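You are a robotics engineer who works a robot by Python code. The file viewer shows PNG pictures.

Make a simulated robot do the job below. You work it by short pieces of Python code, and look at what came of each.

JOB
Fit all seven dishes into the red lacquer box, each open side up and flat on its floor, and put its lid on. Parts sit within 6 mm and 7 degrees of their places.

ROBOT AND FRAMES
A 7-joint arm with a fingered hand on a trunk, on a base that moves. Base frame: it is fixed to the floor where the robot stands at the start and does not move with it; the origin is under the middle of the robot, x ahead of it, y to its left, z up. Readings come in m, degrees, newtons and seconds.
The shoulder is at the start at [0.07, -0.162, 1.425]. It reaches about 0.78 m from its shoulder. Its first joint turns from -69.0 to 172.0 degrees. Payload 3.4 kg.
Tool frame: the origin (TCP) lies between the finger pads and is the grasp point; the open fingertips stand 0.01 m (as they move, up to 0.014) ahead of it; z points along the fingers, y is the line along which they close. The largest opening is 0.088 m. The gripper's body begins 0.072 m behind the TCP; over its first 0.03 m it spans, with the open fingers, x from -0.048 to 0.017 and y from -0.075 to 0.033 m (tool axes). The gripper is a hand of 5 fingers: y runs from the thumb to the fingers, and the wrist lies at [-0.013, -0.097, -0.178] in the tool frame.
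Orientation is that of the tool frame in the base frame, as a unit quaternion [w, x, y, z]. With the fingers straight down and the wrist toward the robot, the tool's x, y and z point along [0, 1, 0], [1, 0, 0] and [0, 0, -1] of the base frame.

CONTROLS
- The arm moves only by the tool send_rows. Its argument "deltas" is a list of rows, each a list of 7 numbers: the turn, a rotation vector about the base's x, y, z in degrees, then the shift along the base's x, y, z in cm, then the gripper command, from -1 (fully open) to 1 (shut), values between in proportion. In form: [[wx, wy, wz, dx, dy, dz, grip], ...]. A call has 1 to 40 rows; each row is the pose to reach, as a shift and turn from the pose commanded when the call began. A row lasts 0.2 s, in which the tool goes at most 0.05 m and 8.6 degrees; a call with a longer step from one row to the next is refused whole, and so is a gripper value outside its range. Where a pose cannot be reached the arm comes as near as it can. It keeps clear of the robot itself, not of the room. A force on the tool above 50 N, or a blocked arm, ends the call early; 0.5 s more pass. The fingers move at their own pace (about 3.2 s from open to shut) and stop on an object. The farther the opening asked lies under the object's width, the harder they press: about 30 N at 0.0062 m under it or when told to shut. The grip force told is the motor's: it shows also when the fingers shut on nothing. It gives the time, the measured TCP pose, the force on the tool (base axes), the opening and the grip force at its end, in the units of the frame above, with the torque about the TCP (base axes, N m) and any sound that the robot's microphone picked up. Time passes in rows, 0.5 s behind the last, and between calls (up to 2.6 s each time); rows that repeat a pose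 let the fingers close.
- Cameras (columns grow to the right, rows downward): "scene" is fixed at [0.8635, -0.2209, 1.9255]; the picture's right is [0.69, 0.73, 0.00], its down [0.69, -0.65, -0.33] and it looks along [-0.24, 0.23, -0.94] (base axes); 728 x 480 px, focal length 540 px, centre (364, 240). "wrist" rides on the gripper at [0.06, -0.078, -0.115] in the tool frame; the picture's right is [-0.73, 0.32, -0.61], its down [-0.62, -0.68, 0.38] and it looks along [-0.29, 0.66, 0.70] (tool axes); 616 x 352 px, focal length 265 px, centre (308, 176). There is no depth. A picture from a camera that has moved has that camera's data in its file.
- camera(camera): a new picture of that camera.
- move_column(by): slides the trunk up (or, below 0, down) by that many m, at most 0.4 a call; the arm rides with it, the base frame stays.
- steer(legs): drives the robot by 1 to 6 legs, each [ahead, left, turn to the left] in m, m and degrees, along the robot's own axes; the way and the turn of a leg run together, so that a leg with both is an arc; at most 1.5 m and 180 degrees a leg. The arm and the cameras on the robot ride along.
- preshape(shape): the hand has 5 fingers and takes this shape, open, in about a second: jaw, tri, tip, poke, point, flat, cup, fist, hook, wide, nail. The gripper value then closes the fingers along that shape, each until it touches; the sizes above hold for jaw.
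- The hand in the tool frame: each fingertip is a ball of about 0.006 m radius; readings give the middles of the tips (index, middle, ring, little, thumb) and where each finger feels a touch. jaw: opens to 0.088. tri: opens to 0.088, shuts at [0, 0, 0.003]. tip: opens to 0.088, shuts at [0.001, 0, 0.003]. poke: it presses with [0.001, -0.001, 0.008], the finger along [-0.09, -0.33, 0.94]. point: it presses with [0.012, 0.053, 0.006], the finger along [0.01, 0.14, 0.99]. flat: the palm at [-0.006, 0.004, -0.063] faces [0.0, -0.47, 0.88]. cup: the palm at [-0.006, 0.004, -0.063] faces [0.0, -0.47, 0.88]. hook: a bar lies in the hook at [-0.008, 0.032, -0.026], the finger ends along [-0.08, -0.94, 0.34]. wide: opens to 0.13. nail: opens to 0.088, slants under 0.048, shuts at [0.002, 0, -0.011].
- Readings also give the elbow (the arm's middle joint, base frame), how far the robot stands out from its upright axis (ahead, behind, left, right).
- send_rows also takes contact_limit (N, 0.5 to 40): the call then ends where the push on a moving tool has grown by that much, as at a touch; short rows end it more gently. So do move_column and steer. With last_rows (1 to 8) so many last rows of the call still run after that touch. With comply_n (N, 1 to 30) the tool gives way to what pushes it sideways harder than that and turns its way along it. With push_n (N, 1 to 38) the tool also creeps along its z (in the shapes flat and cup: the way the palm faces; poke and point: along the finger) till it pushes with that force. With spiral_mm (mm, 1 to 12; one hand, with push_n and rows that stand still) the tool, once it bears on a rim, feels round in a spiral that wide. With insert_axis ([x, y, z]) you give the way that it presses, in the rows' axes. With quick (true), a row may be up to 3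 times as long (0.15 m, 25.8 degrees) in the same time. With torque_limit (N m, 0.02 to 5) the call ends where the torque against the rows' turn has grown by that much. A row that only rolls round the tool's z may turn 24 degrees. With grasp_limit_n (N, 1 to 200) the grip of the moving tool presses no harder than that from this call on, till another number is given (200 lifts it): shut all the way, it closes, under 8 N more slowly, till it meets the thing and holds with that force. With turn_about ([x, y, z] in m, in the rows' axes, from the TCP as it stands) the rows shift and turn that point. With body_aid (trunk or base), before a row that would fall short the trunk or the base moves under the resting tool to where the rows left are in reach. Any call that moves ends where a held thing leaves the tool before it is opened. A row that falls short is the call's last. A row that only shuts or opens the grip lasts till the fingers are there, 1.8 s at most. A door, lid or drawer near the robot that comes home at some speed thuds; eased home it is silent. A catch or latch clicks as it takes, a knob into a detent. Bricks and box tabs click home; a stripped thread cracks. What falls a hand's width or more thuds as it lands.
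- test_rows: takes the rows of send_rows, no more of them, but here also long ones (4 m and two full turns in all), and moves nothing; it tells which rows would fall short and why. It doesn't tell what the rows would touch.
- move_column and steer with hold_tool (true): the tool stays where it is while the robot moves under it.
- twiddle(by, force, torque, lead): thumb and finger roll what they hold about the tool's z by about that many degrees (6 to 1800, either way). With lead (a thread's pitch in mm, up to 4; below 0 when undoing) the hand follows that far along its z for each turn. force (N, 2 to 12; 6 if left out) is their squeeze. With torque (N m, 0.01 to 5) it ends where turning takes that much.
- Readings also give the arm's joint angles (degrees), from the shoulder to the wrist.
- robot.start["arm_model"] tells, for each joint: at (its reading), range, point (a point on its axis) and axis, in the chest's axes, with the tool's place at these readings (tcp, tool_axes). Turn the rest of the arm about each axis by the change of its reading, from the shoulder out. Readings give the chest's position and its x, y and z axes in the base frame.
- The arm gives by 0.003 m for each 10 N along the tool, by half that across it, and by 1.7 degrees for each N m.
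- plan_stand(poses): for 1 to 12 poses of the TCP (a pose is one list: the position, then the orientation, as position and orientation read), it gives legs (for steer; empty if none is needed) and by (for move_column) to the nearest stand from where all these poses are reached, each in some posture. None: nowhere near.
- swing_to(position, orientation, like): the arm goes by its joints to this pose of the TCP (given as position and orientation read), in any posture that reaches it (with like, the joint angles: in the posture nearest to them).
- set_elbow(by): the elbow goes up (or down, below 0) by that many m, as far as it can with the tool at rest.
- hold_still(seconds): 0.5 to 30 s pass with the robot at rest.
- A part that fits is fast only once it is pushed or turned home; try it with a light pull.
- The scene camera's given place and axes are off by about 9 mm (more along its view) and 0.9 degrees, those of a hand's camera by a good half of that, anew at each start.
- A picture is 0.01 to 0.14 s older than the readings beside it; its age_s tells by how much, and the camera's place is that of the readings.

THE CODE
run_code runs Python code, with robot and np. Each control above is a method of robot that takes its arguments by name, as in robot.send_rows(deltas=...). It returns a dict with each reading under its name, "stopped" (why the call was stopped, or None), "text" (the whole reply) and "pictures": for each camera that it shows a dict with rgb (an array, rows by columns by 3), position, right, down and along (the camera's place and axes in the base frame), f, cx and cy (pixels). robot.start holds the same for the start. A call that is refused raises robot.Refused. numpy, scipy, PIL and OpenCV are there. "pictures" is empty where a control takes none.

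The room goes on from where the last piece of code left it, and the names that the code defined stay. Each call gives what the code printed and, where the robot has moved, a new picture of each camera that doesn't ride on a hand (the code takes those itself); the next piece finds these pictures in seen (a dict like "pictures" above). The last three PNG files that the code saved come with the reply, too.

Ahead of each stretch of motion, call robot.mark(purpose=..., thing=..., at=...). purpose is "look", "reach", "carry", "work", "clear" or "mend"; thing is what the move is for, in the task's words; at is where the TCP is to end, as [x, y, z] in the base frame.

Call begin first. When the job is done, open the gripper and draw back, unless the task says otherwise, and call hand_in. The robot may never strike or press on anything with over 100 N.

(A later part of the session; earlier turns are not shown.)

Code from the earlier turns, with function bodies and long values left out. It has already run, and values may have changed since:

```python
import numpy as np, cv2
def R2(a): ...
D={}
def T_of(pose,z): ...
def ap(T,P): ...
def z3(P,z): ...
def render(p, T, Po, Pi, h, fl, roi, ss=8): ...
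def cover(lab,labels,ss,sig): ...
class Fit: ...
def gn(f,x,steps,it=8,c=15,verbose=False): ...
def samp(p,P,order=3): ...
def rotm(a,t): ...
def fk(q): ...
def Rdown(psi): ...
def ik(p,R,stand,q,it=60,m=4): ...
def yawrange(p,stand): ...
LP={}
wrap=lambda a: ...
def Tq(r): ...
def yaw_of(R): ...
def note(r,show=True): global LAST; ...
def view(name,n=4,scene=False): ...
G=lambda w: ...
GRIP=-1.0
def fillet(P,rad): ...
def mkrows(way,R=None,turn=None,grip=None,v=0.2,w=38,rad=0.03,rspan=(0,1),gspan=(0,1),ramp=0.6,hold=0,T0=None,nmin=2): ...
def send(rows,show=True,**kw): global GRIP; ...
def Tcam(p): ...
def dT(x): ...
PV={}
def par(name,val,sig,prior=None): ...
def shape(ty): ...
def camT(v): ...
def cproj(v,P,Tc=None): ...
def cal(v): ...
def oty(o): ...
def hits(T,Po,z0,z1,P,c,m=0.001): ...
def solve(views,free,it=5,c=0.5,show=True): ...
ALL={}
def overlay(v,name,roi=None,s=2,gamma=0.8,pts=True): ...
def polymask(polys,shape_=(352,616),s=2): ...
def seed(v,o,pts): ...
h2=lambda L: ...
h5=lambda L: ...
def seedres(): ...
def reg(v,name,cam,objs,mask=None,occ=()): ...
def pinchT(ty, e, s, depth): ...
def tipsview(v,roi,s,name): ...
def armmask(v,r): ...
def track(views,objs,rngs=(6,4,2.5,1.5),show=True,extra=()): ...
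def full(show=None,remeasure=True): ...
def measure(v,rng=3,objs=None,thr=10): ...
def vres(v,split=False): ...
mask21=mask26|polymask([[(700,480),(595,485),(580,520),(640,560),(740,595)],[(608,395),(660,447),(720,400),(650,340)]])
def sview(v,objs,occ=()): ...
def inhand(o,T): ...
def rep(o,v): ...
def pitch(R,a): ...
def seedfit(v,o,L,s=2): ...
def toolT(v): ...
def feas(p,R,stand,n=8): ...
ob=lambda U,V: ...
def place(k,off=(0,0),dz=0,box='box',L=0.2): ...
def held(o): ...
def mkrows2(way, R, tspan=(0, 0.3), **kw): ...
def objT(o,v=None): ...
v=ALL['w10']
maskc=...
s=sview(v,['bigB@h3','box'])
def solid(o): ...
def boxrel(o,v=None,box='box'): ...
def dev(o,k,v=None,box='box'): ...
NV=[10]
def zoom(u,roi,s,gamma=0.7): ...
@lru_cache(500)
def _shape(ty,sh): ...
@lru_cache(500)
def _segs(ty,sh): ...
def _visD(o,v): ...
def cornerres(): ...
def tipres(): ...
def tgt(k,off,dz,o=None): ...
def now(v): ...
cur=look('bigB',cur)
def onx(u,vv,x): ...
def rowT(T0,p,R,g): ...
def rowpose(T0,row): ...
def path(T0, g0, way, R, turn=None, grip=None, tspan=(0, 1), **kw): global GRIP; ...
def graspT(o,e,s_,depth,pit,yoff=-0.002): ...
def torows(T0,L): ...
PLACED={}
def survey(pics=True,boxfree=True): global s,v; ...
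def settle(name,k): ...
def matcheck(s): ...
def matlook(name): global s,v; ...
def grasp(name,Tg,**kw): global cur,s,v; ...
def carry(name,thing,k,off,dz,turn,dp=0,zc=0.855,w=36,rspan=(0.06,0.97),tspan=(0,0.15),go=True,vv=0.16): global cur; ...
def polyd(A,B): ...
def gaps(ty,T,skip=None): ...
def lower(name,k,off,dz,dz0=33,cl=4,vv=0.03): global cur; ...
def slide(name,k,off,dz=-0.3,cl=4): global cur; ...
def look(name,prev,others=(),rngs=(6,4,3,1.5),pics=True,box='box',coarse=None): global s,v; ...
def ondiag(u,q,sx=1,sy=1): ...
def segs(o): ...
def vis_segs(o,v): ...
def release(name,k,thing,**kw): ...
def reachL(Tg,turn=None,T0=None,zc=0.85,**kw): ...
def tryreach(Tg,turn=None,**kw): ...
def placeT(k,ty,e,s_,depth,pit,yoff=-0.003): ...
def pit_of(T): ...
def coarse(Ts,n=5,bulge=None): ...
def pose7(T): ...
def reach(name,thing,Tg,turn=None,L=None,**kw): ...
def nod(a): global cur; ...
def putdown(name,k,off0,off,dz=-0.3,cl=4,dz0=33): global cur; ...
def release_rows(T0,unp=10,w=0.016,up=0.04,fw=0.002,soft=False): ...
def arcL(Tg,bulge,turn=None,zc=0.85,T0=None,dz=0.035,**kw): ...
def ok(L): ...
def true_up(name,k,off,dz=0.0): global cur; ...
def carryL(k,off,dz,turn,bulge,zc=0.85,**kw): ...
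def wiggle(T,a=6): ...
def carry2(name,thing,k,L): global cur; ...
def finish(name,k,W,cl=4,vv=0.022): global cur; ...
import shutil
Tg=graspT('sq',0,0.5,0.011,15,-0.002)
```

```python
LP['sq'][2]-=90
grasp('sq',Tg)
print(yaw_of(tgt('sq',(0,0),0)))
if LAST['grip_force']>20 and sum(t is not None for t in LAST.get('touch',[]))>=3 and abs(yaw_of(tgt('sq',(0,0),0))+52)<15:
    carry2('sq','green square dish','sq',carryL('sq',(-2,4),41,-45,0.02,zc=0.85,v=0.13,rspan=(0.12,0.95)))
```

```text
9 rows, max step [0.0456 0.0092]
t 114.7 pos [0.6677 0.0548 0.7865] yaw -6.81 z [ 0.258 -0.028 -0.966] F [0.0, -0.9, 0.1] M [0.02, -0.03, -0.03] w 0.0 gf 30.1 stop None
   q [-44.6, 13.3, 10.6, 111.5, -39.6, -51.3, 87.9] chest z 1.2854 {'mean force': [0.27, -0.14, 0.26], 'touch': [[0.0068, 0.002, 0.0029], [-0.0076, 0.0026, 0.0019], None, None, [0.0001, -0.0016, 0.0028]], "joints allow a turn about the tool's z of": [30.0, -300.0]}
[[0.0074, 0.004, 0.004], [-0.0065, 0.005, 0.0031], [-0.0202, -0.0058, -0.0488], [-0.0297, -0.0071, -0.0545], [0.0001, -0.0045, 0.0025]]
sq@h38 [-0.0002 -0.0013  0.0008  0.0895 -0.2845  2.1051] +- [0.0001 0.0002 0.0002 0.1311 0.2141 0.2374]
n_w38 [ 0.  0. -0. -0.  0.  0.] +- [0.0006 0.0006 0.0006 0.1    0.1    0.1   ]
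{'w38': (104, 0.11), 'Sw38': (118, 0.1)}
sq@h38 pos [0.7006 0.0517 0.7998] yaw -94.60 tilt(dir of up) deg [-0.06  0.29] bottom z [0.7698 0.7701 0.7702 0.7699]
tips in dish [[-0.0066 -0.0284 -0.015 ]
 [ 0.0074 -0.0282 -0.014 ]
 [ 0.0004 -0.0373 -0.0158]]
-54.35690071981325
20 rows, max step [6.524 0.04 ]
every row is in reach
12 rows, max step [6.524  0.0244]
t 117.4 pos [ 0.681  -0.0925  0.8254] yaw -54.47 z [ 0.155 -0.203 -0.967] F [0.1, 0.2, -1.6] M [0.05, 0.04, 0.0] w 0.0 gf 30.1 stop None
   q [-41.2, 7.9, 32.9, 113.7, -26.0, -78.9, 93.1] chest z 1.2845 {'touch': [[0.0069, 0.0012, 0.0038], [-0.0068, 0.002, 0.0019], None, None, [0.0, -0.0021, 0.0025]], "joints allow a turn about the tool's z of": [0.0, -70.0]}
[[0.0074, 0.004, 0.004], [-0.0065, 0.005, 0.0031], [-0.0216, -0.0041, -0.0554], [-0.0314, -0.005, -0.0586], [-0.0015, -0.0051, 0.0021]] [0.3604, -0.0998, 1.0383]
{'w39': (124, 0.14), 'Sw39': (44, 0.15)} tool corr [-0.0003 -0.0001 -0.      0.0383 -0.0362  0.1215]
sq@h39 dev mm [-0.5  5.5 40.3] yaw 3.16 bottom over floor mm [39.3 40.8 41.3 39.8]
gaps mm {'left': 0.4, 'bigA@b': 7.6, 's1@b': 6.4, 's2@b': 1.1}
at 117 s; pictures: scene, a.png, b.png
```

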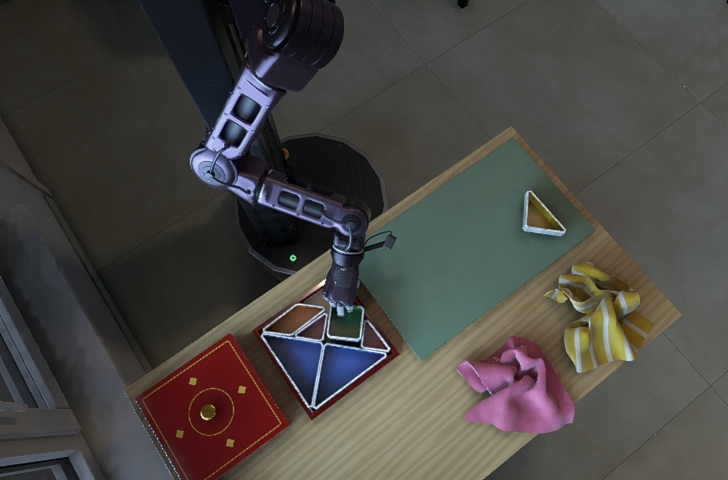

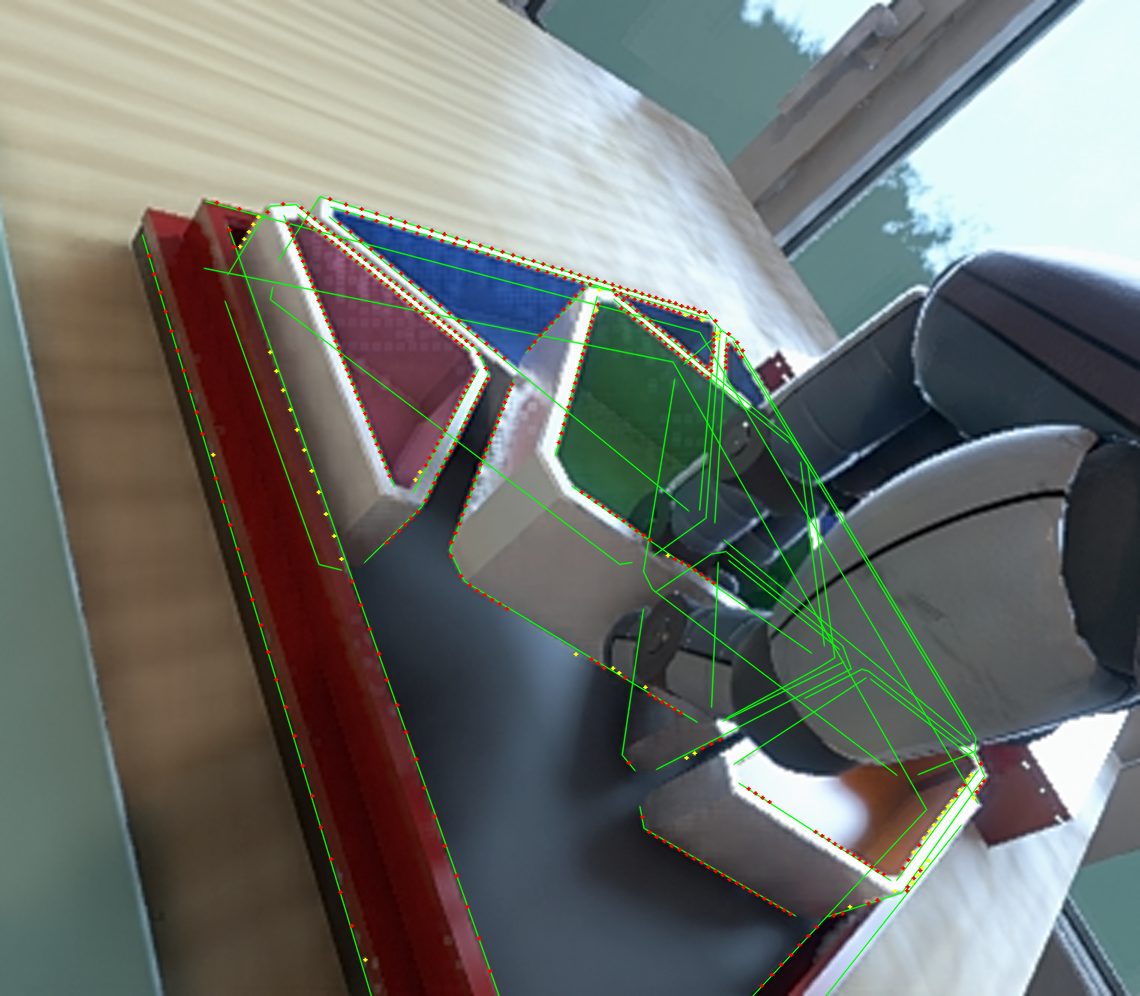

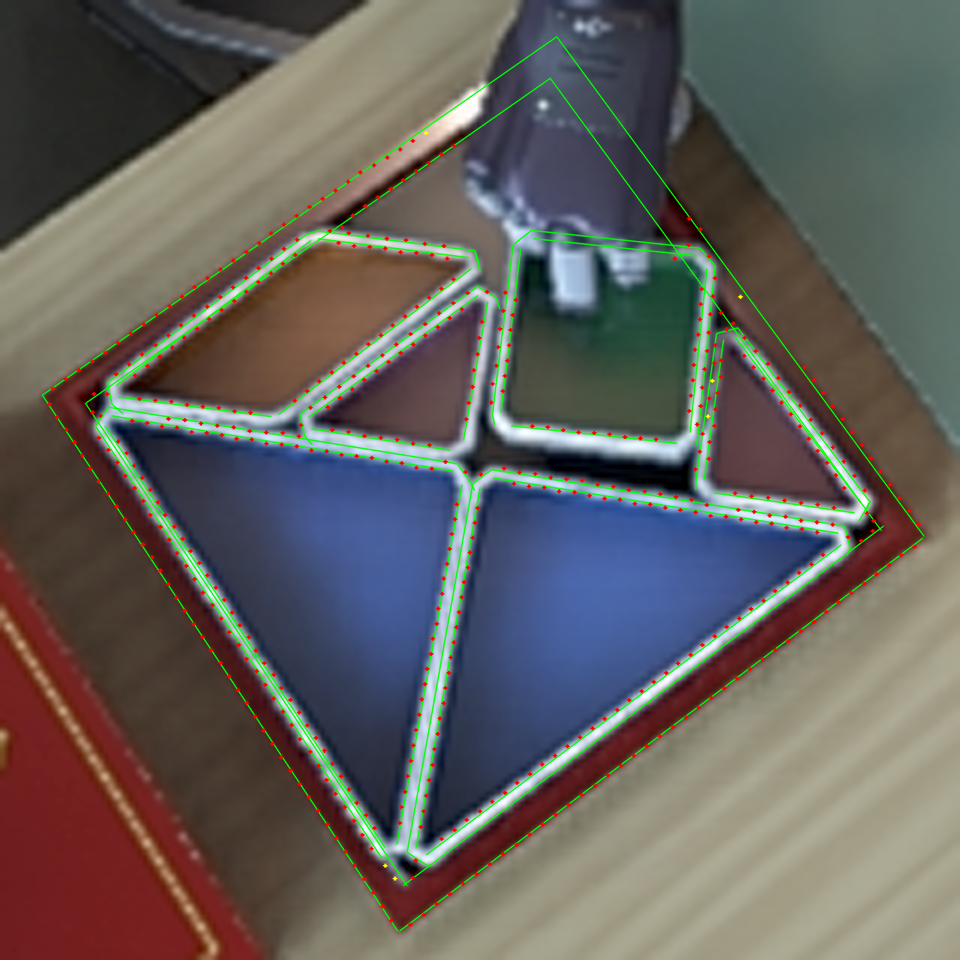

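```python
putdown('sq','sq',(0.3,1.0),(2.2,-2.0))
```

```text
gaps mm {'left': 5.0, 'bigA@b': 5.4, 's1@b': 4.4, 's2@b': 4.5, 'par@b': 11.8}
gaps mm {'left': 8.0, 'bigB@b': 10.2, 'bigA@b': 2.0, 's1@b': 3.6, 's2@b': 5.3, 'par@b': 11.1}
every row is in reach
t 120.1 pos [ 0.6842 -0.0988  0.7874] yaw -57.68 z [ 0.155 -0.19  -0.969] F [-0.1, 0.3, -1.1] M [0.04, 0.03, 0.0] w 0.0 gf 30.0 stop None
   q [-37.2, 7.1, 33.1, 103.7, -28.1, -73.3, 97.7] chest z 1.2845 {'touch': [[0.0069, 0.0008, 0.0042], [-0.0063, 0.0019, 0.0021], None, None, [0.0002, -0.0019, 0.0029]], "joints allow a turn about the tool's z of": [170.0, -80.0]}
[[0.0074, 0.004, 0.004], [-0.0065, 0.005, 0.0031], [-0.0216, -0.0041, -0.0554], [-0.0314, -0.005, -0.0586], [0.0004, -0.0048, 0.002]]
{'w40': (101, 0.16), 'Sw40': (37, 0.09)} tool corr [-0.0001 -0.001  -0.0004  0.0787  0.0726  0.0818]
sq@h40 dev mm [ 1.5 -1.5  0.5] yaw -1.00 bottom over floor mm [ 1.1  0.4 -0.1  0.6]
gaps mm {'left': 7.4, 'bigB@b': 10.6, 'bigA@b': 2.3, 's1@b': 3.0, 's2@b': 5.1, 'par@b': 11.4}
at 120 s; pictures: scene, a.png, b.png
```

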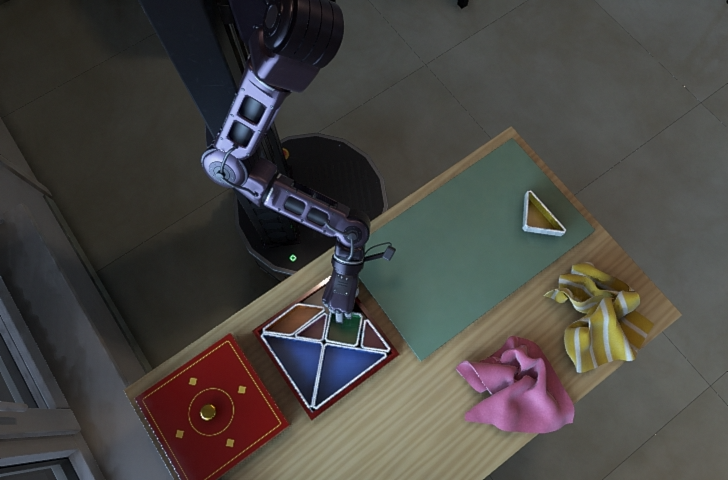

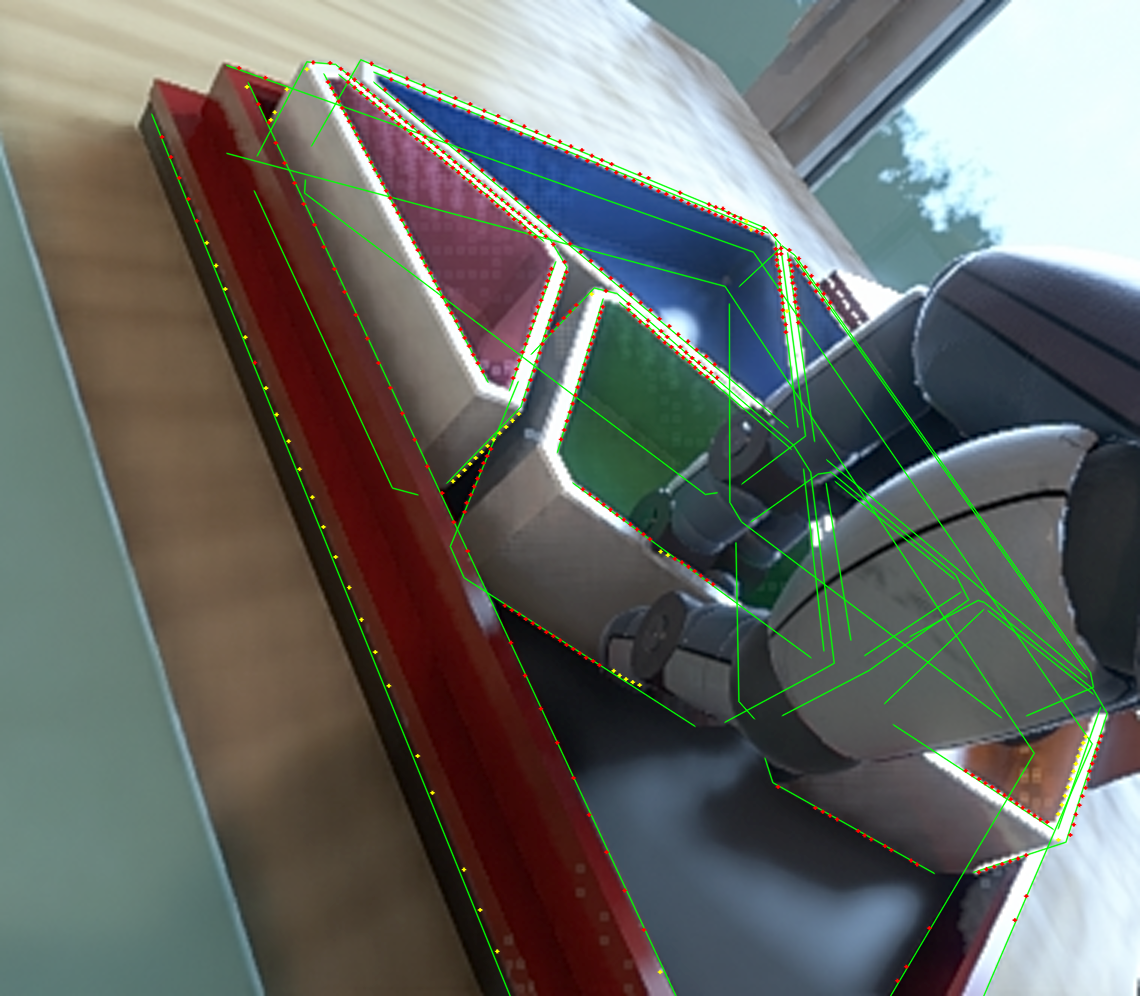

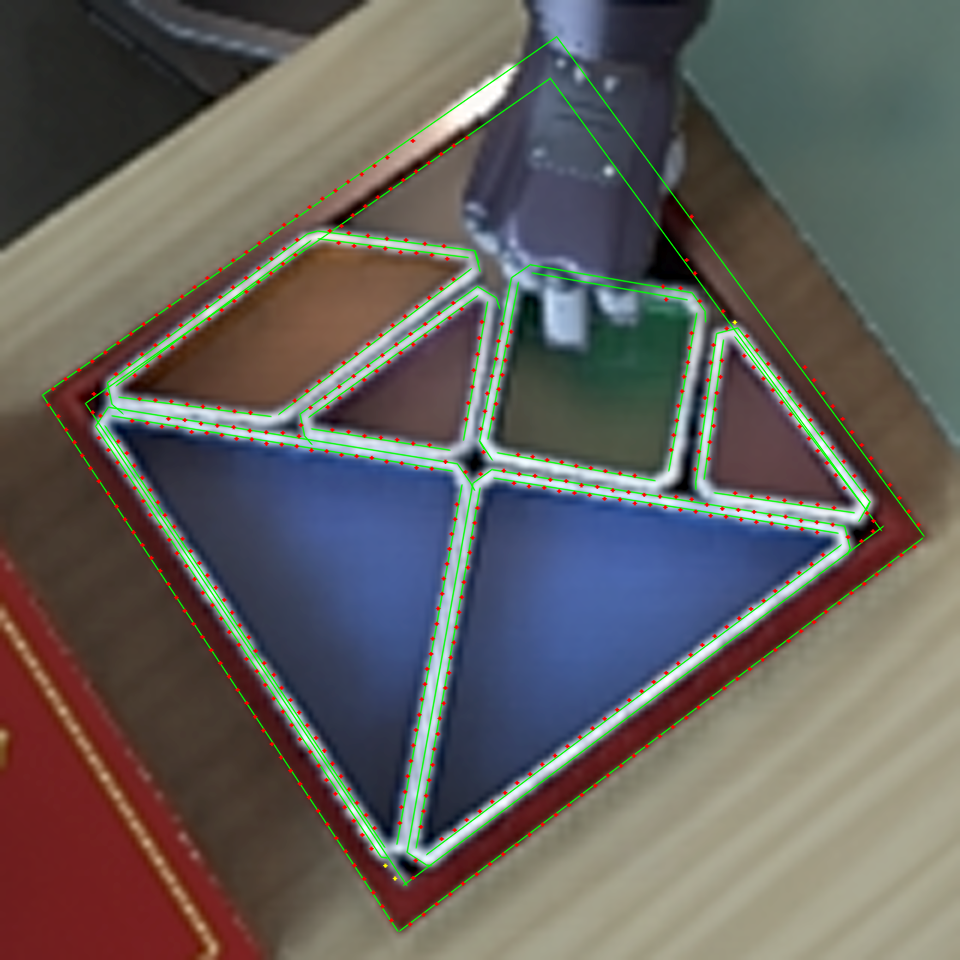

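```python
print(robot.test_rows(deltas=release_rows(now(v),unp=0,w=0.015,fw=0.0,soft=True))['text'].split('\n')[0])
def survey(pics=True,boxfree=False):
    global v,s
    NV[0]+=1;n='w%d'%NV[0];ob_=['box']+list(PLACED)
    v=reg(view(n,scene=True),n,'w',ob_,mask21|maskc);s=sview(v,ob_)
    b0=PV['box'].copy();track([s],['box'],(3,1.5),show=False);print('box moved',(PV['box']-b0)*[1000,1000,1])
    if np.abs((PV['box']-b0)*[1000,1000,2]).max()<0.6:PV['box'][:]=b0
    track([v,s],list(PLACED),(5,3,2,1.5),show=False)
    print('tool corr',PV['n_'+n],{u['name']:(len(vres(u)),round(float(np.median(np.abs(vres(u)))),2)) for u in(v,s)})
    for o,k in PLACED.items():dev(o,k)
    if pics: overlay(v,'a.png',(60,0,500,352),3);overlay(s,'b.png',(245,265,405,425),6,pts=False)
release('sq','sq','green square dish',unp=0,w=0.015,fw=0.0,soft=True);matcheck(s)
gaps('med',place('med',(0.0008,-0.0008)))
for p1,p2 in[(16,16),(10,12)]:
    for b in(0.03,0.1):
        coarse([graspT('med',1,0.63,0.007,p1),placeT('med','med',1,0.63,0.007,p2)],bulge=[0.03,b],n=10)
        coarse([graspT('med',2,0.37,0.007,p1-10),placeT('med','med',2,0.37,0.007,p2)],bulge=[0.03,b],n=10)
```

```text
every row is in reach
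t 122.4 pos [ 0.6843 -0.0998  0.8273] yaw -57.68 z [ 0.155 -0.19  -0.969] F [-0.1, -0.1, -0.2] M [-0.02, 0.0, 0.03] w 0.0161 gf 0.0 stop None
   q [-40.3, 7.7, 34.9, 113.0, -24.7, -79.4, 93.9] chest z 1.2848 {"joints allow a turn about the tool's z of": [0.0, -70.0]}
box moved [-0.1291 -0.0204 -0.0064]
tool corr [-0.0004 -0.0003 -0.0003  0.0899 -0.1376  0.0229] {'w41': (529, 0.16), 'Sw41': (571, 0.11)}
bigB@b dev mm [ 2.2 -1.3  0. ] yaw -0.30 bottom over floor mm [0. 0. 0.]
bigA@b dev mm [ 1.2 -2.6  0. ] yaw 0.04 bottom over floor mm [0. 0. 0.]
s1@b dev mm [ 1.6 -3.4  0. ] yaw 0.64 bottom over floor mm [0. 0. 0.]
s2@b dev mm [4.7 0.7 0. ] yaw 1.42 bottom over floor mm [0. 0. 0.]
par@b dev mm [ 1.8 -0.7  0. ] yaw 2.01 bottom over floor mm [0. 0. 0. 0.]
sq@b dev mm [1.4 1.  0. ] yaw 1.95 bottom over floor mm [0. 0. 0. 0.]
mat: {'med': (85, 0.1)}
gaps mm {'near': 2.4, 'left': 2.4, 'par@b': 0.8, 'sq@b': 0.6}
24 rows, max step [13.5355  0.058 ]
[(38, 16), (-97, 16)] would fall short: row 21, 22, 23, 24 (row 21: the arm would meet the robot's body; short by 0.041 m and 13.0 degrees; another posture of the arm reaches the last pose; with body_aid the robot looks for a place from which the rows are in reach)
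24 rows, max step [18.6213  0.058 ]
[(128, 6), (-7, 16)] would fall short: row 11, 12, 13, 23, 24 (row 11: the arm is stretched; short by 0.025 m and 10.0 degrees; another posture of the arm reaches the last pose; with body_aid the robot looks for a place from which the rows are in reach)
24 rows, max step [13.5355  0.0612]
[(38, 16), (-97, 16)] would fall short: row 22, 23, 24 (row 22: the arm would meet the robot's body; short by 0.027 m and 6.0 degrees; another posture of the arm reaches the last pose; with body_aid the robot looks for a place from which the rows are in reach)
24 rows, max step [18.6213  0.07  ]
[(128, 6), (-7, 16)] would fall short: row 11, 12, 13, 14, 23, 24 (row 11: the arm is stretched; short by 0.025 m and 10.0 degrees; another posture of the arm reaches the last pose; with body_aid the robot looks for a place from which the rows are in reach)
24 rows, max step [13.537  0.058]
[(38, 10), (-97, 12)] would fall short: row 21, 22, 23, 24 (row 21: the arm would meet the robot's body; short by 0.047 m and 14.0 degrees; another posture of the arm reaches the last pose; with body_aid the robot looks for a place from which the rows are in reach)
24 rows, max step [18.6569  0.058 ]
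[(128, 0), (-7, 12)] would fall short: row 11, 12, 13, 23 (row 11: the arm is stretched; short by 0.017 m and 7.0 degrees; another posture of the arm reaches the last pose; with body_aid the robot looks for a place from which the rows are in reach)
24 rows, max step [13.537   0.0612]
[(38, 10), (-97, 12)] would fall short: row 22, 23, 24 (row 22: the arm would meet the robot's body; short by 0.026 m and 6.0 degrees; another posture of the arm reaches the last pose; with body_aid the robot looks for a place from which the rows are in reach)
24 rows, max step [18.6569  0.07  ]
[(128, 0), (-7, 12)] would fall short: row 11, 12, 13, 14, 23, 24 (row 11: the arm is stretched; short by 0.017 m and 7.0 degrees; another posture of the arm reaches the last pose; with body_aid the robot looks for a place from which the rows are in reach)
at 122 s; pictures: scene, a.png, b.png
```

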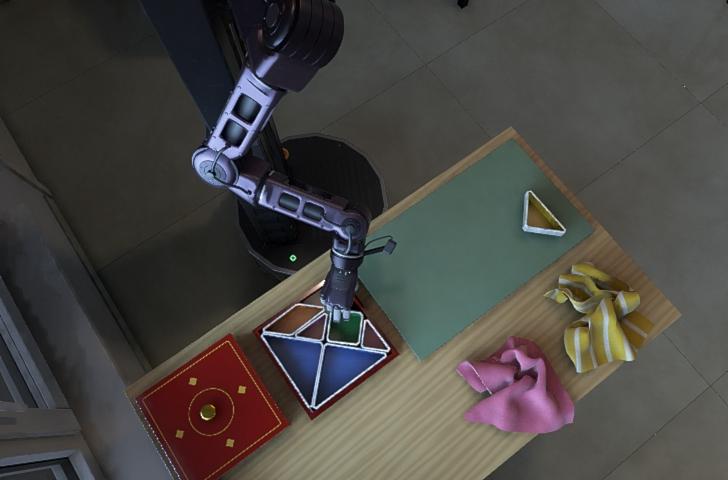

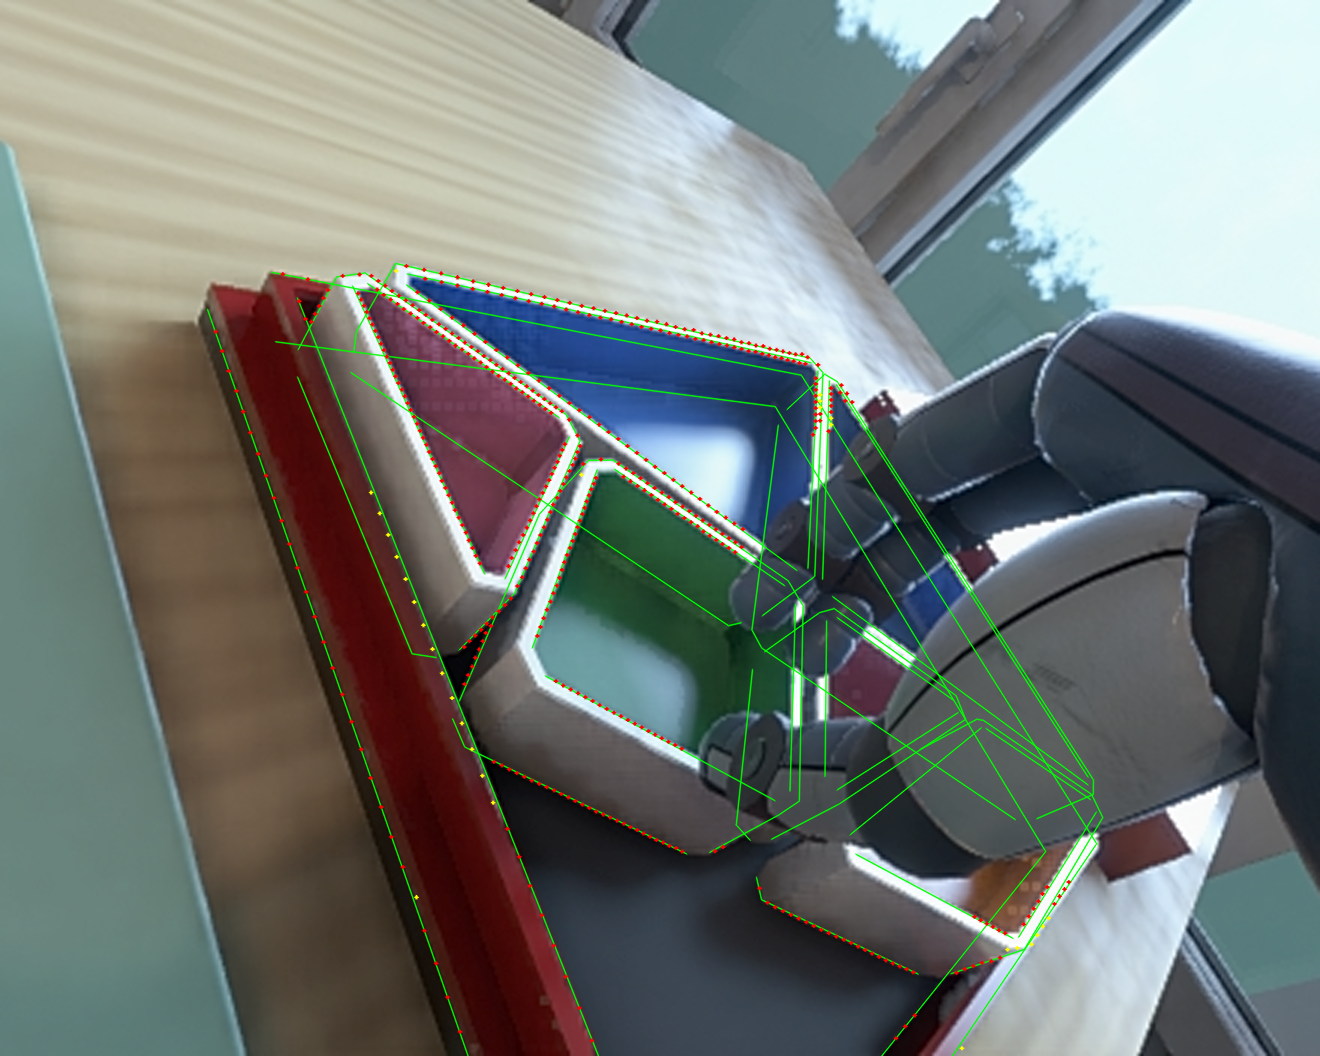

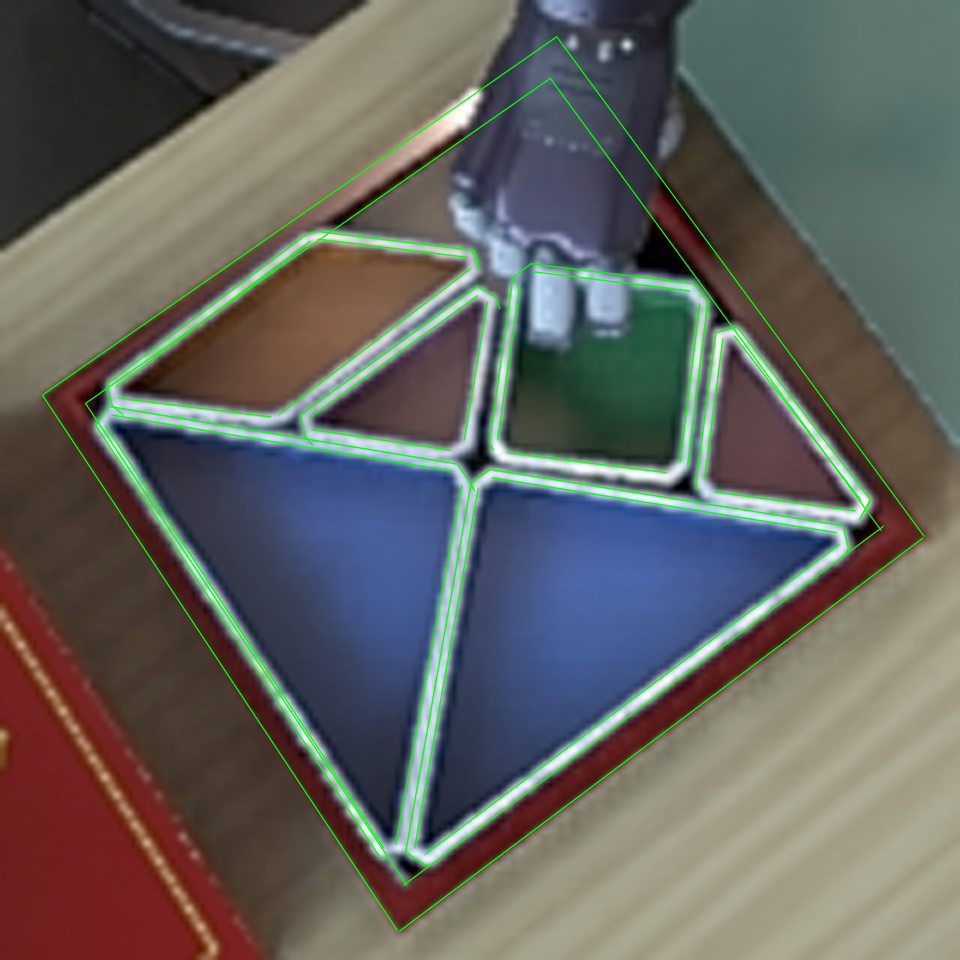

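```python
Tg=graspT('med',1,0.63,0.007,15,-0.002);Tp=placeT('med','med',1,0.63,0.007,17,-0.002)
Th=Tp.copy();Th[2,3]+=0.041
La=arcL(Tg,0.0)[1::2]+[(Tg,GRIP)]
for b,re in[(0.06,0.6),(0.09,0.75),(0.09,0.6),(0.12,0.8),(0.12,0.65),(0.15,0.8)]:
    Lc=arcL(Th,b,-135,T0=Tg,dz=0,rspan=(0.06,re),lead=0.0,w=38);print(b,re,len(Lc))
    ok(La+Lc[1::2]+[(Th,GRIP)]+wiggle(Th))
```

```text
0.06 0.6 36
36 rows, max step [14.9816  0.07  ]
would fall short: row 24 (row 24: the arm would meet the robot's body; short by 0.005 m and 0.0 degrees; another posture of the arm reaches the last pose; with body_aid the robot looks for a place from which the rows are in reach)
0.09 0.75 29
32 rows, max step [14.84  0.07]
would fall short: row 22 (row 22: the arm would meet the robot's body; short by 0.032 m and 0.0 degrees; another posture of the arm reaches the last pose; with body_aid the robot looks for a place from which the rows are in reach)
0.09 0.6 36
36 rows, max step [14.9816  0.07  ]
would fall short: row 26 (row 26: the arm would meet the robot's body; short by 0.03 m and 0.0 degrees; another posture of the arm reaches the last pose; with body_aid the robot looks for a place from which the rows are in reach)
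0.12 0.8 27
31 rows, max step [14.9575  0.07  ]
would fall short: row 21, 22, 23, 24, 25, 26, 27, 28, 29, 30, 31 (row 21: the arm would meet the robot's body; short by 0.012 m and 0.0 degrees; another posture of the arm reaches the last pose; with body_aid the robot looks for a place from which the rows are in reach)
0.12 0.65 33
34 rows, max step [15.0563  0.07  ]
would fall short: row 24 (row 24: the arm would meet the robot's body; short by 0.016 m and 0.0 degrees; another posture of the arm reaches the last pose; with body_aid the robot looks for a place from which the rows are in reach)
0.15 0.8 27
31 rows, max step [14.9575  0.07  ]
would fall short: row 21, 22, 23, 24, 25, 26, 27, 28, 29, 30, 31 (row 21: the arm would meet the robot's body; short by 0.005 m and 0.0 degrees; another posture of the arm reaches the last pose; with body_aid the robot looks for a place from which the rows are in reach)
at 122 s; pictures: scene
```

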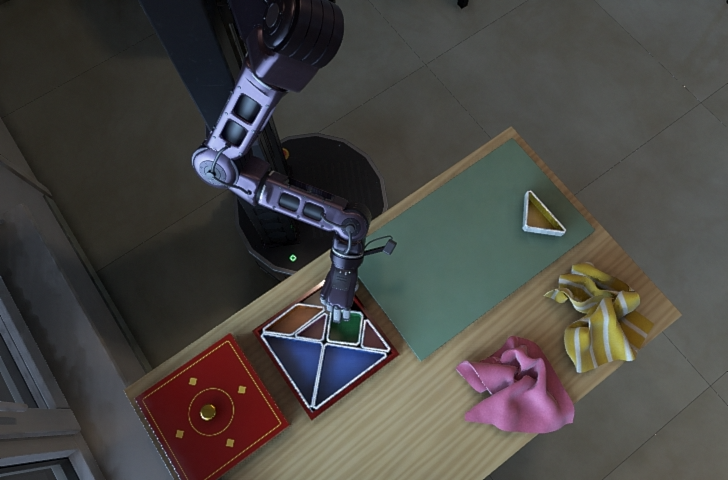

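```python
Tg=graspT('med',1,0.65,0.0055,15,-0.0015)
for b in(0,0.02,0.04):
    L=arcL(Tg,b,zc=0.845,dz=0.03)
    if ok(L+[(Tg,GRIP)]):break
reach('med','yellow triangular dish',Tg,L=L)
track([s],list(PLACED),(3,1.5),show=False)
for o,k in PLACED.items():dev(o,k)
gaps('med',place('med'));print(now(v)[:3,3]-Tg[:3,3],np.array(LAST['position'])-Tg[:3,3])
```

```text
17 rows, max step [7.1366 0.0348]
every row is in reach
17 rows, max step [7.1366 0.0348]
every row is in reach
16 rows, max step [7.1366 0.0348]
t 126.6 pos [0.7961 0.3427 0.8224] yaw 38.34 z [ 0.208  0.161 -0.965] F [0.5, 0.6, 0.7] M [0.0, 0.0, 0.0] w 0.0161 gf 0.0 stop None
   q [1.8, 33.5, -13.6, 88.6, -1.8, -39.8, 45.8] chest z 1.2842 {"joints allow a turn about the tool's z of": [190.0, -40.0]}
[[0.007, 0.0141, 0.0031], [-0.0079, 0.0146, 0.0021], [-0.0216, -0.0058, -0.0466], [-0.0309, -0.0074, -0.0526], [0.0, -0.014, 0.0028]] [0.5712, 0.0209, 1.0227]
n_w42 [-0.0011 -0.0003  0.0003 -0.035  -0.0215 -0.0463] +- [0.0001 0.0002 0.0004 0.0937 0.0968 0.0848]
{'w42': (134, 0.15)}
mat: {'med': (45, 0.12)}
bigB@b dev mm [ 2.4 -1.2  0. ] yaw -0.05 bottom over floor mm [0. 0. 0.]
bigA@b dev mm [ 1.4 -2.5  0. ] yaw -0.09 bottom over floor mm [0. 0. 0.]
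s1@b dev mm [ 1.6 -3.4  0. ] yaw 0.50 bottom over floor mm [0. 0. 0.]
s2@b dev mm [4.9 0.6 0. ] yaw 1.26 bottom over floor mm [0. 0. 0.]
par@b dev mm [ 1.6 -0.9  0. ] yaw 1.88 bottom over floor mm [0. 0. 0. 0.]
sq@b dev mm [1.5 0.9 0. ] yaw 2.02 bottom over floor mm [0. 0. 0. 0.]
gaps mm {'near': 1.6, 'left': 1.6, 'par@b': 2.1, 'sq@b': 1.8}
[ 0.0016 -0.0004  0.0297] [0.0023 0.     0.0289]
at 127 s; pictures: scene, a.png
```

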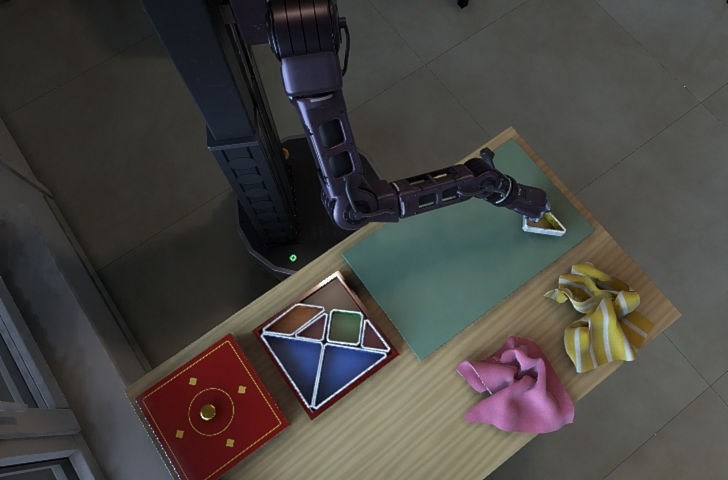

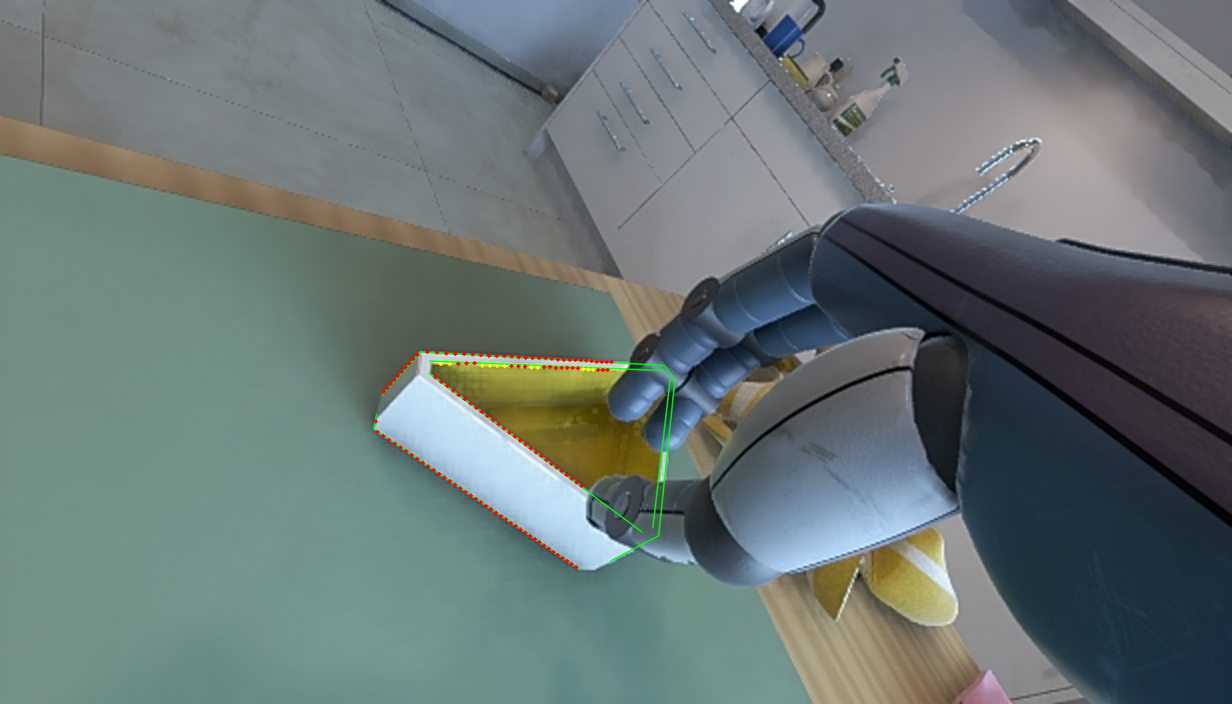

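```python
grasp('med',Tg)
import io,contextlib
def okq(L):
    with contextlib.redirect_stdout(io.StringIO()): rows=torows(now(v),L)
    return robot.test_rows(deltas=rows)['text'].split('\n')[0][:130]
for b in(0.02,0.04,0.06,0.08,0.1):
    for re in(0.6,0.7,0.85):
        for zc in(0.855,):
            L=carryL('med',(-3,3),40,-135,b,zc=zc,rspan=(0.06,re),w=39)
            print(b,re,len(L),okq(L))
```

```text
8 rows, max step [0.0854 0.01  ]
t 129.6 pos [0.7936 0.344  0.792 ] yaw 38.20 z [ 0.199  0.159 -0.967] F [1.3, 0.2, 0.1] M [0.0, 0.02, -0.02] w 0.0001 gf 29.6 stop None
   q [2.7, 30.5, -13.9, 81.6, -4.4, -34.3, 46.1] chest z 1.2842 {'mean force': [0.24, 0.14, 0.17], 'touch': [[0.007, 0.0044, 0.0019], [-0.0069, 0.0028, 0.0025], None, None, [0.0002, -0.0009, 0.0019]], "joints allow a turn about the tool's z of": [150.0, -40.0]}
[[0.006, 0.0059, 0.0029], [-0.0068, 0.0057, 0.0024], [-0.0209, -0.0061, -0.0509], [-0.0297, -0.0075, -0.0568], [-0.0002, -0.0037, 0.0013]]
med@h43 [-0.0011  0.0034  0.0016 -1.3407 -0.7916 -2.9719] +- [0.0003 0.0005 0.0006 0.4797 0.42   0.4222]
n_w43 [0. 0. 0. 0. 0. 0.] +- [0.0006 0.0006 0.0006 0.1    0.1    0.1   ]
{'w43': (107, 0.1), 'Sw43': (42, 0.14)}
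med@h43 pos [0.8209 0.3581 0.8005] yaw 170.22 tilt(dir of up) deg [ 0.59 -1.44] bottom z [0.7702 0.7721 0.7699]
tips in dish [[ 0.025   0.011  -0.009 ]
 [ 0.0157  0.0197 -0.0083]
 [ 0.0268  0.0223 -0.0097]]
0.02 0.6 35 would fall short: row 15, 16, 17, 18, 19, 20, 21, 22, 23, 24, 25, 26, 27, 28, 29, 30, 31, 32, 33, 34, 35 (row 15: the arm would me
0.02 0.7 30 would fall short: row 15, 16, 17, 18, 19, 20, 21, 22, 23, 24, 25, 26, 27, 28, 29, 30 (row 15: the arm would meet the robot's body;
0.02 0.85 25 would fall short: row 15, 16, 17, 18, 19, 20, 21, 22, 23, 24, 25 (row 15: the arm would meet the robot's body; short by 0.014 m an
0.04 0.6 35 would fall short: row 16, 17, 18, 19, 20, 21, 22, 23, 24, 25, 26, 27, 28, 29, 30, 31, 32, 33, 34, 35 (row 16: the arm would meet t
0.04 0.7 30 would fall short: row 16, 17, 18, 19, 20, 21, 22, 23, 24, 25, 26, 27, 28, 29, 30 (row 16: the arm would meet the robot's body; sho
0.04 0.85 25 would fall short: row 16, 17, 18, 19, 20, 21, 22, 23, 24, 25 (row 16: the arm would meet the robot's body; short by 0.01 m and 3.0
0.06 0.6 35 would fall short: row 28 (row 28: the arm would meet the robot's body; short by 0.013 m and 0.0 degrees; another posture of the ar
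0.06 0.7 30 would fall short: row 24 (row 24: the arm would meet the robot's body; short by 0.019 m and 0.0 degrees; another posture of the ar
0.06 0.85 25 would fall short: row 18, 19, 20, 21, 22, 23, 24, 25 (row 18: the arm would meet the robot's body; short by 0.027 m and 9.0 degree
0.08 0.6 35 would fall short: row 29 (row 29: the arm would meet the robot's body; short by 0.008 m and 0.0 degrees; another posture of the ar
0.08 0.7 30 would fall short: row 25 (row 25: the arm would meet the robot's body; short by 0.02 m and 0.0 degrees; another posture of the arm
0.08 0.85 25 would fall short: row 19, 20, 21, 22, 23, 24, 25 (row 19: the arm would meet the robot's body; short by 0.022 m and 7.0 degrees; a
0.1 0.6 35 would fall short: row 30 (row 30: the arm would meet the robot's body; short by 0.006 m and 0.0 degrees; another posture of the ar
0.1 0.7 30 would fall short: row 25 (row 25: the arm would meet the robot's body; short by 0.004 m and 0.0 degrees; another posture of the ar
0.1 0.85 25 would fall short: row 21, 22, 23, 24, 25 (row 21: the arm would meet the robot's body; short by 0.015 m and 1.0 degrees; another p
at 130 s; pictures: scene, a.png
```

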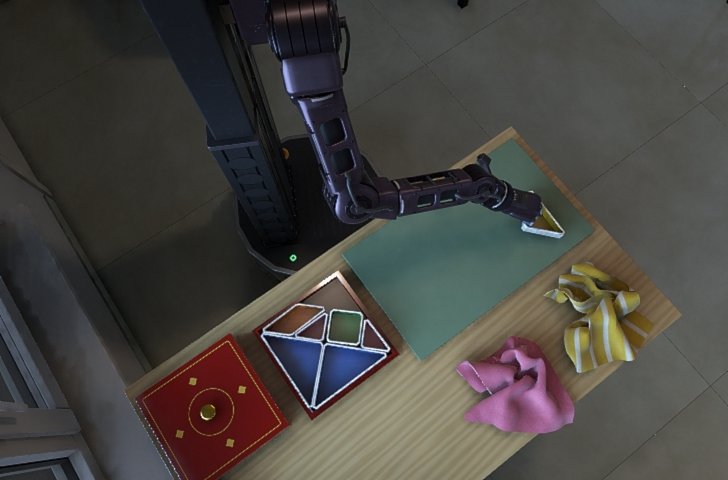

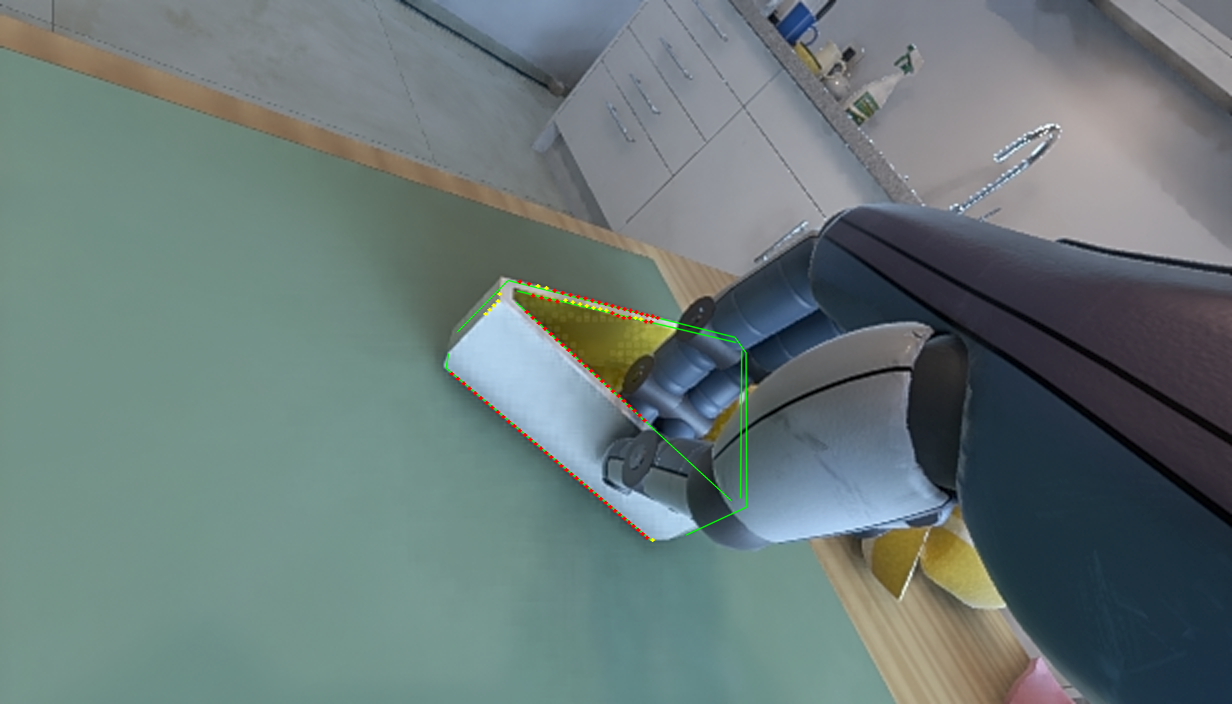

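```python
track([v,s],[cur],(5,3,1.5),show=False)
def simcarry(dzc,b,re=0.97):
    T0=now(v);Tt=tgt('med',(-3,3),40);Tt[2,3]-=dzc;p0=T0[:3,3];p=Tt[:3,3];m=(p0+p)/2+[1.6*b,0,0];m[2]=max(m[2],p[2]+0.02)
    return path(T0,GRIP,[m,p+[0.01,0.02,0.015],p],Tt[:3,:3],turn=-135,rad=[0.3,0.03],w=37,v=0.17,rspan=(0,re),tspan=(0,0.3))
for dzc in(0.06,0.09,0.12,0.15):
    for b in(0.0,0.04):
        L=simcarry(dzc,b);print(dzc,b,len(L),okq(L+wiggle(L[-1][0])))
```

```text
0.06 0.0 22 would fall short: row 17, 18, 19, 20, 21, 22, 23, 24, 25, 26 (row 17: the arm would meet the robot's body; short by 0.021 m and 7.
0.06 0.04 22 would fall short: row 18, 19, 20, 21, 22 (row 18: the arm would meet the robot's body; short by 0.009 m and 3.0 degrees; another p
0.09 0.0 22 every row is in reach
0.09 0.04 22 every row is in reach
0.12 0.0 22 every row is in reach
0.12 0.04 22 every row is in reach
0.15 0.0 22 every row is in reach
0.15 0.04 22 every row is in reach
at 130 s; pictures: scene
```

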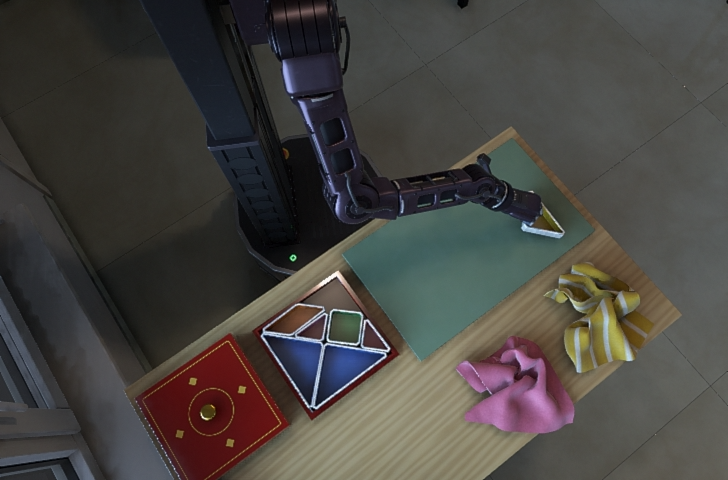

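```python
robot.mark(purpose='carry',thing='yellow triangular dish',at=tgt('med',(0,0),0)[:3,3].tolist())
r=note(robot.move_column(by=0.11));print(r['fingertips'])
cur=look('med',cur,PLACED,pics=False);rep(cur,v);overlay(v,'c.png')
tilt=np.degrees(np.arccos(objT(cur,v)[2,2]))
if r['stopped'] is None and tilt<12:
    carry2('med','yellow triangular dish','med',simcarry(0,0.02))
```

```text
t 131.5 pos [0.795  0.3442 0.9016] yaw 38.19 z [ 0.199  0.161 -0.967] F [-1.3, -0.6, -0.7] M [-0.01, 0.05, -0.02] w 0.0001 gf 30.0 stop None
   q [2.9, 31.0, -14.9, 81.3, -4.9, -34.2, 47.5] chest z 1.3947 {'touch': [[0.0055, 0.0051, 0.0025], [-0.0066, 0.0028, 0.0017], None, None, [-0.0001, -0.0006, 0.0011]]}
[[0.006, 0.0059, 0.0029], [-0.0068, 0.0057, 0.0024], [-0.0203, -0.0051, -0.0551], [-0.0319, -0.0041, -0.0582], [-0.0002, -0.0037, 0.0013]]
{'w44': (107, 0.17), 'Sw44': (44, 0.2)} tool corr [ 0.  0. -0. -0.  0.  0.]
med@h44 pos [0.8203 0.3589 0.9099] yaw 168.12 tilt(dir of up) deg [1.7  0.67] bottom z [0.8782 0.8812 0.8809]
30 rows, max step [7.136 0.04 ]
every row is in reach
22 rows, max step [7.136  0.0236]
t 136.4 pos [ 0.6427 -0.0635  0.8305] yaw -91.93 z [-0.015 -0.287 -0.958] F [0.2, -0.1, -1.3] M [0.02, -0.02, 0.02] w 0.0001 gf 29.9 stop None
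   q [-5.5, -6.9, 54.7, 79.7, -54.1, -80.4, 106.5] chest z 1.3952 {'touch': [[0.0064, 0.0035, 0.0023], [-0.0083, 0.0034, 0.0022], None, None, [-0.0011, -0.0007, 0.0024]], "joints allow a turn about the tool's z of": [150.0, -30.0]}
[[0.006, 0.0059, 0.0029], [-0.0078, 0.0062, 0.0031], [-0.0211, -0.0033, -0.0552], [-0.0319, -0.0041, -0.0582], [-0.0013, -0.0035, 0.001]] [0.3975, 0.0816, 1.0854]
{'w45': (115, 0.14), 'Sw45': (53, 0.09)} tool corr [ 0.0002 -0.0001  0.0003  0.0485 -0.0611 -0.0222]
med@h45 dev mm [-2.2  2.  38.4] yaw 2.14 bottom over floor mm [37.2 39.6 38.3]
gaps mm {'near': -1.6, 'left': -2.4, 'par@b': 4.3, 'sq@b': 6.9}
at 136 s; pictures: scene, c.png, a.png, b.png
```

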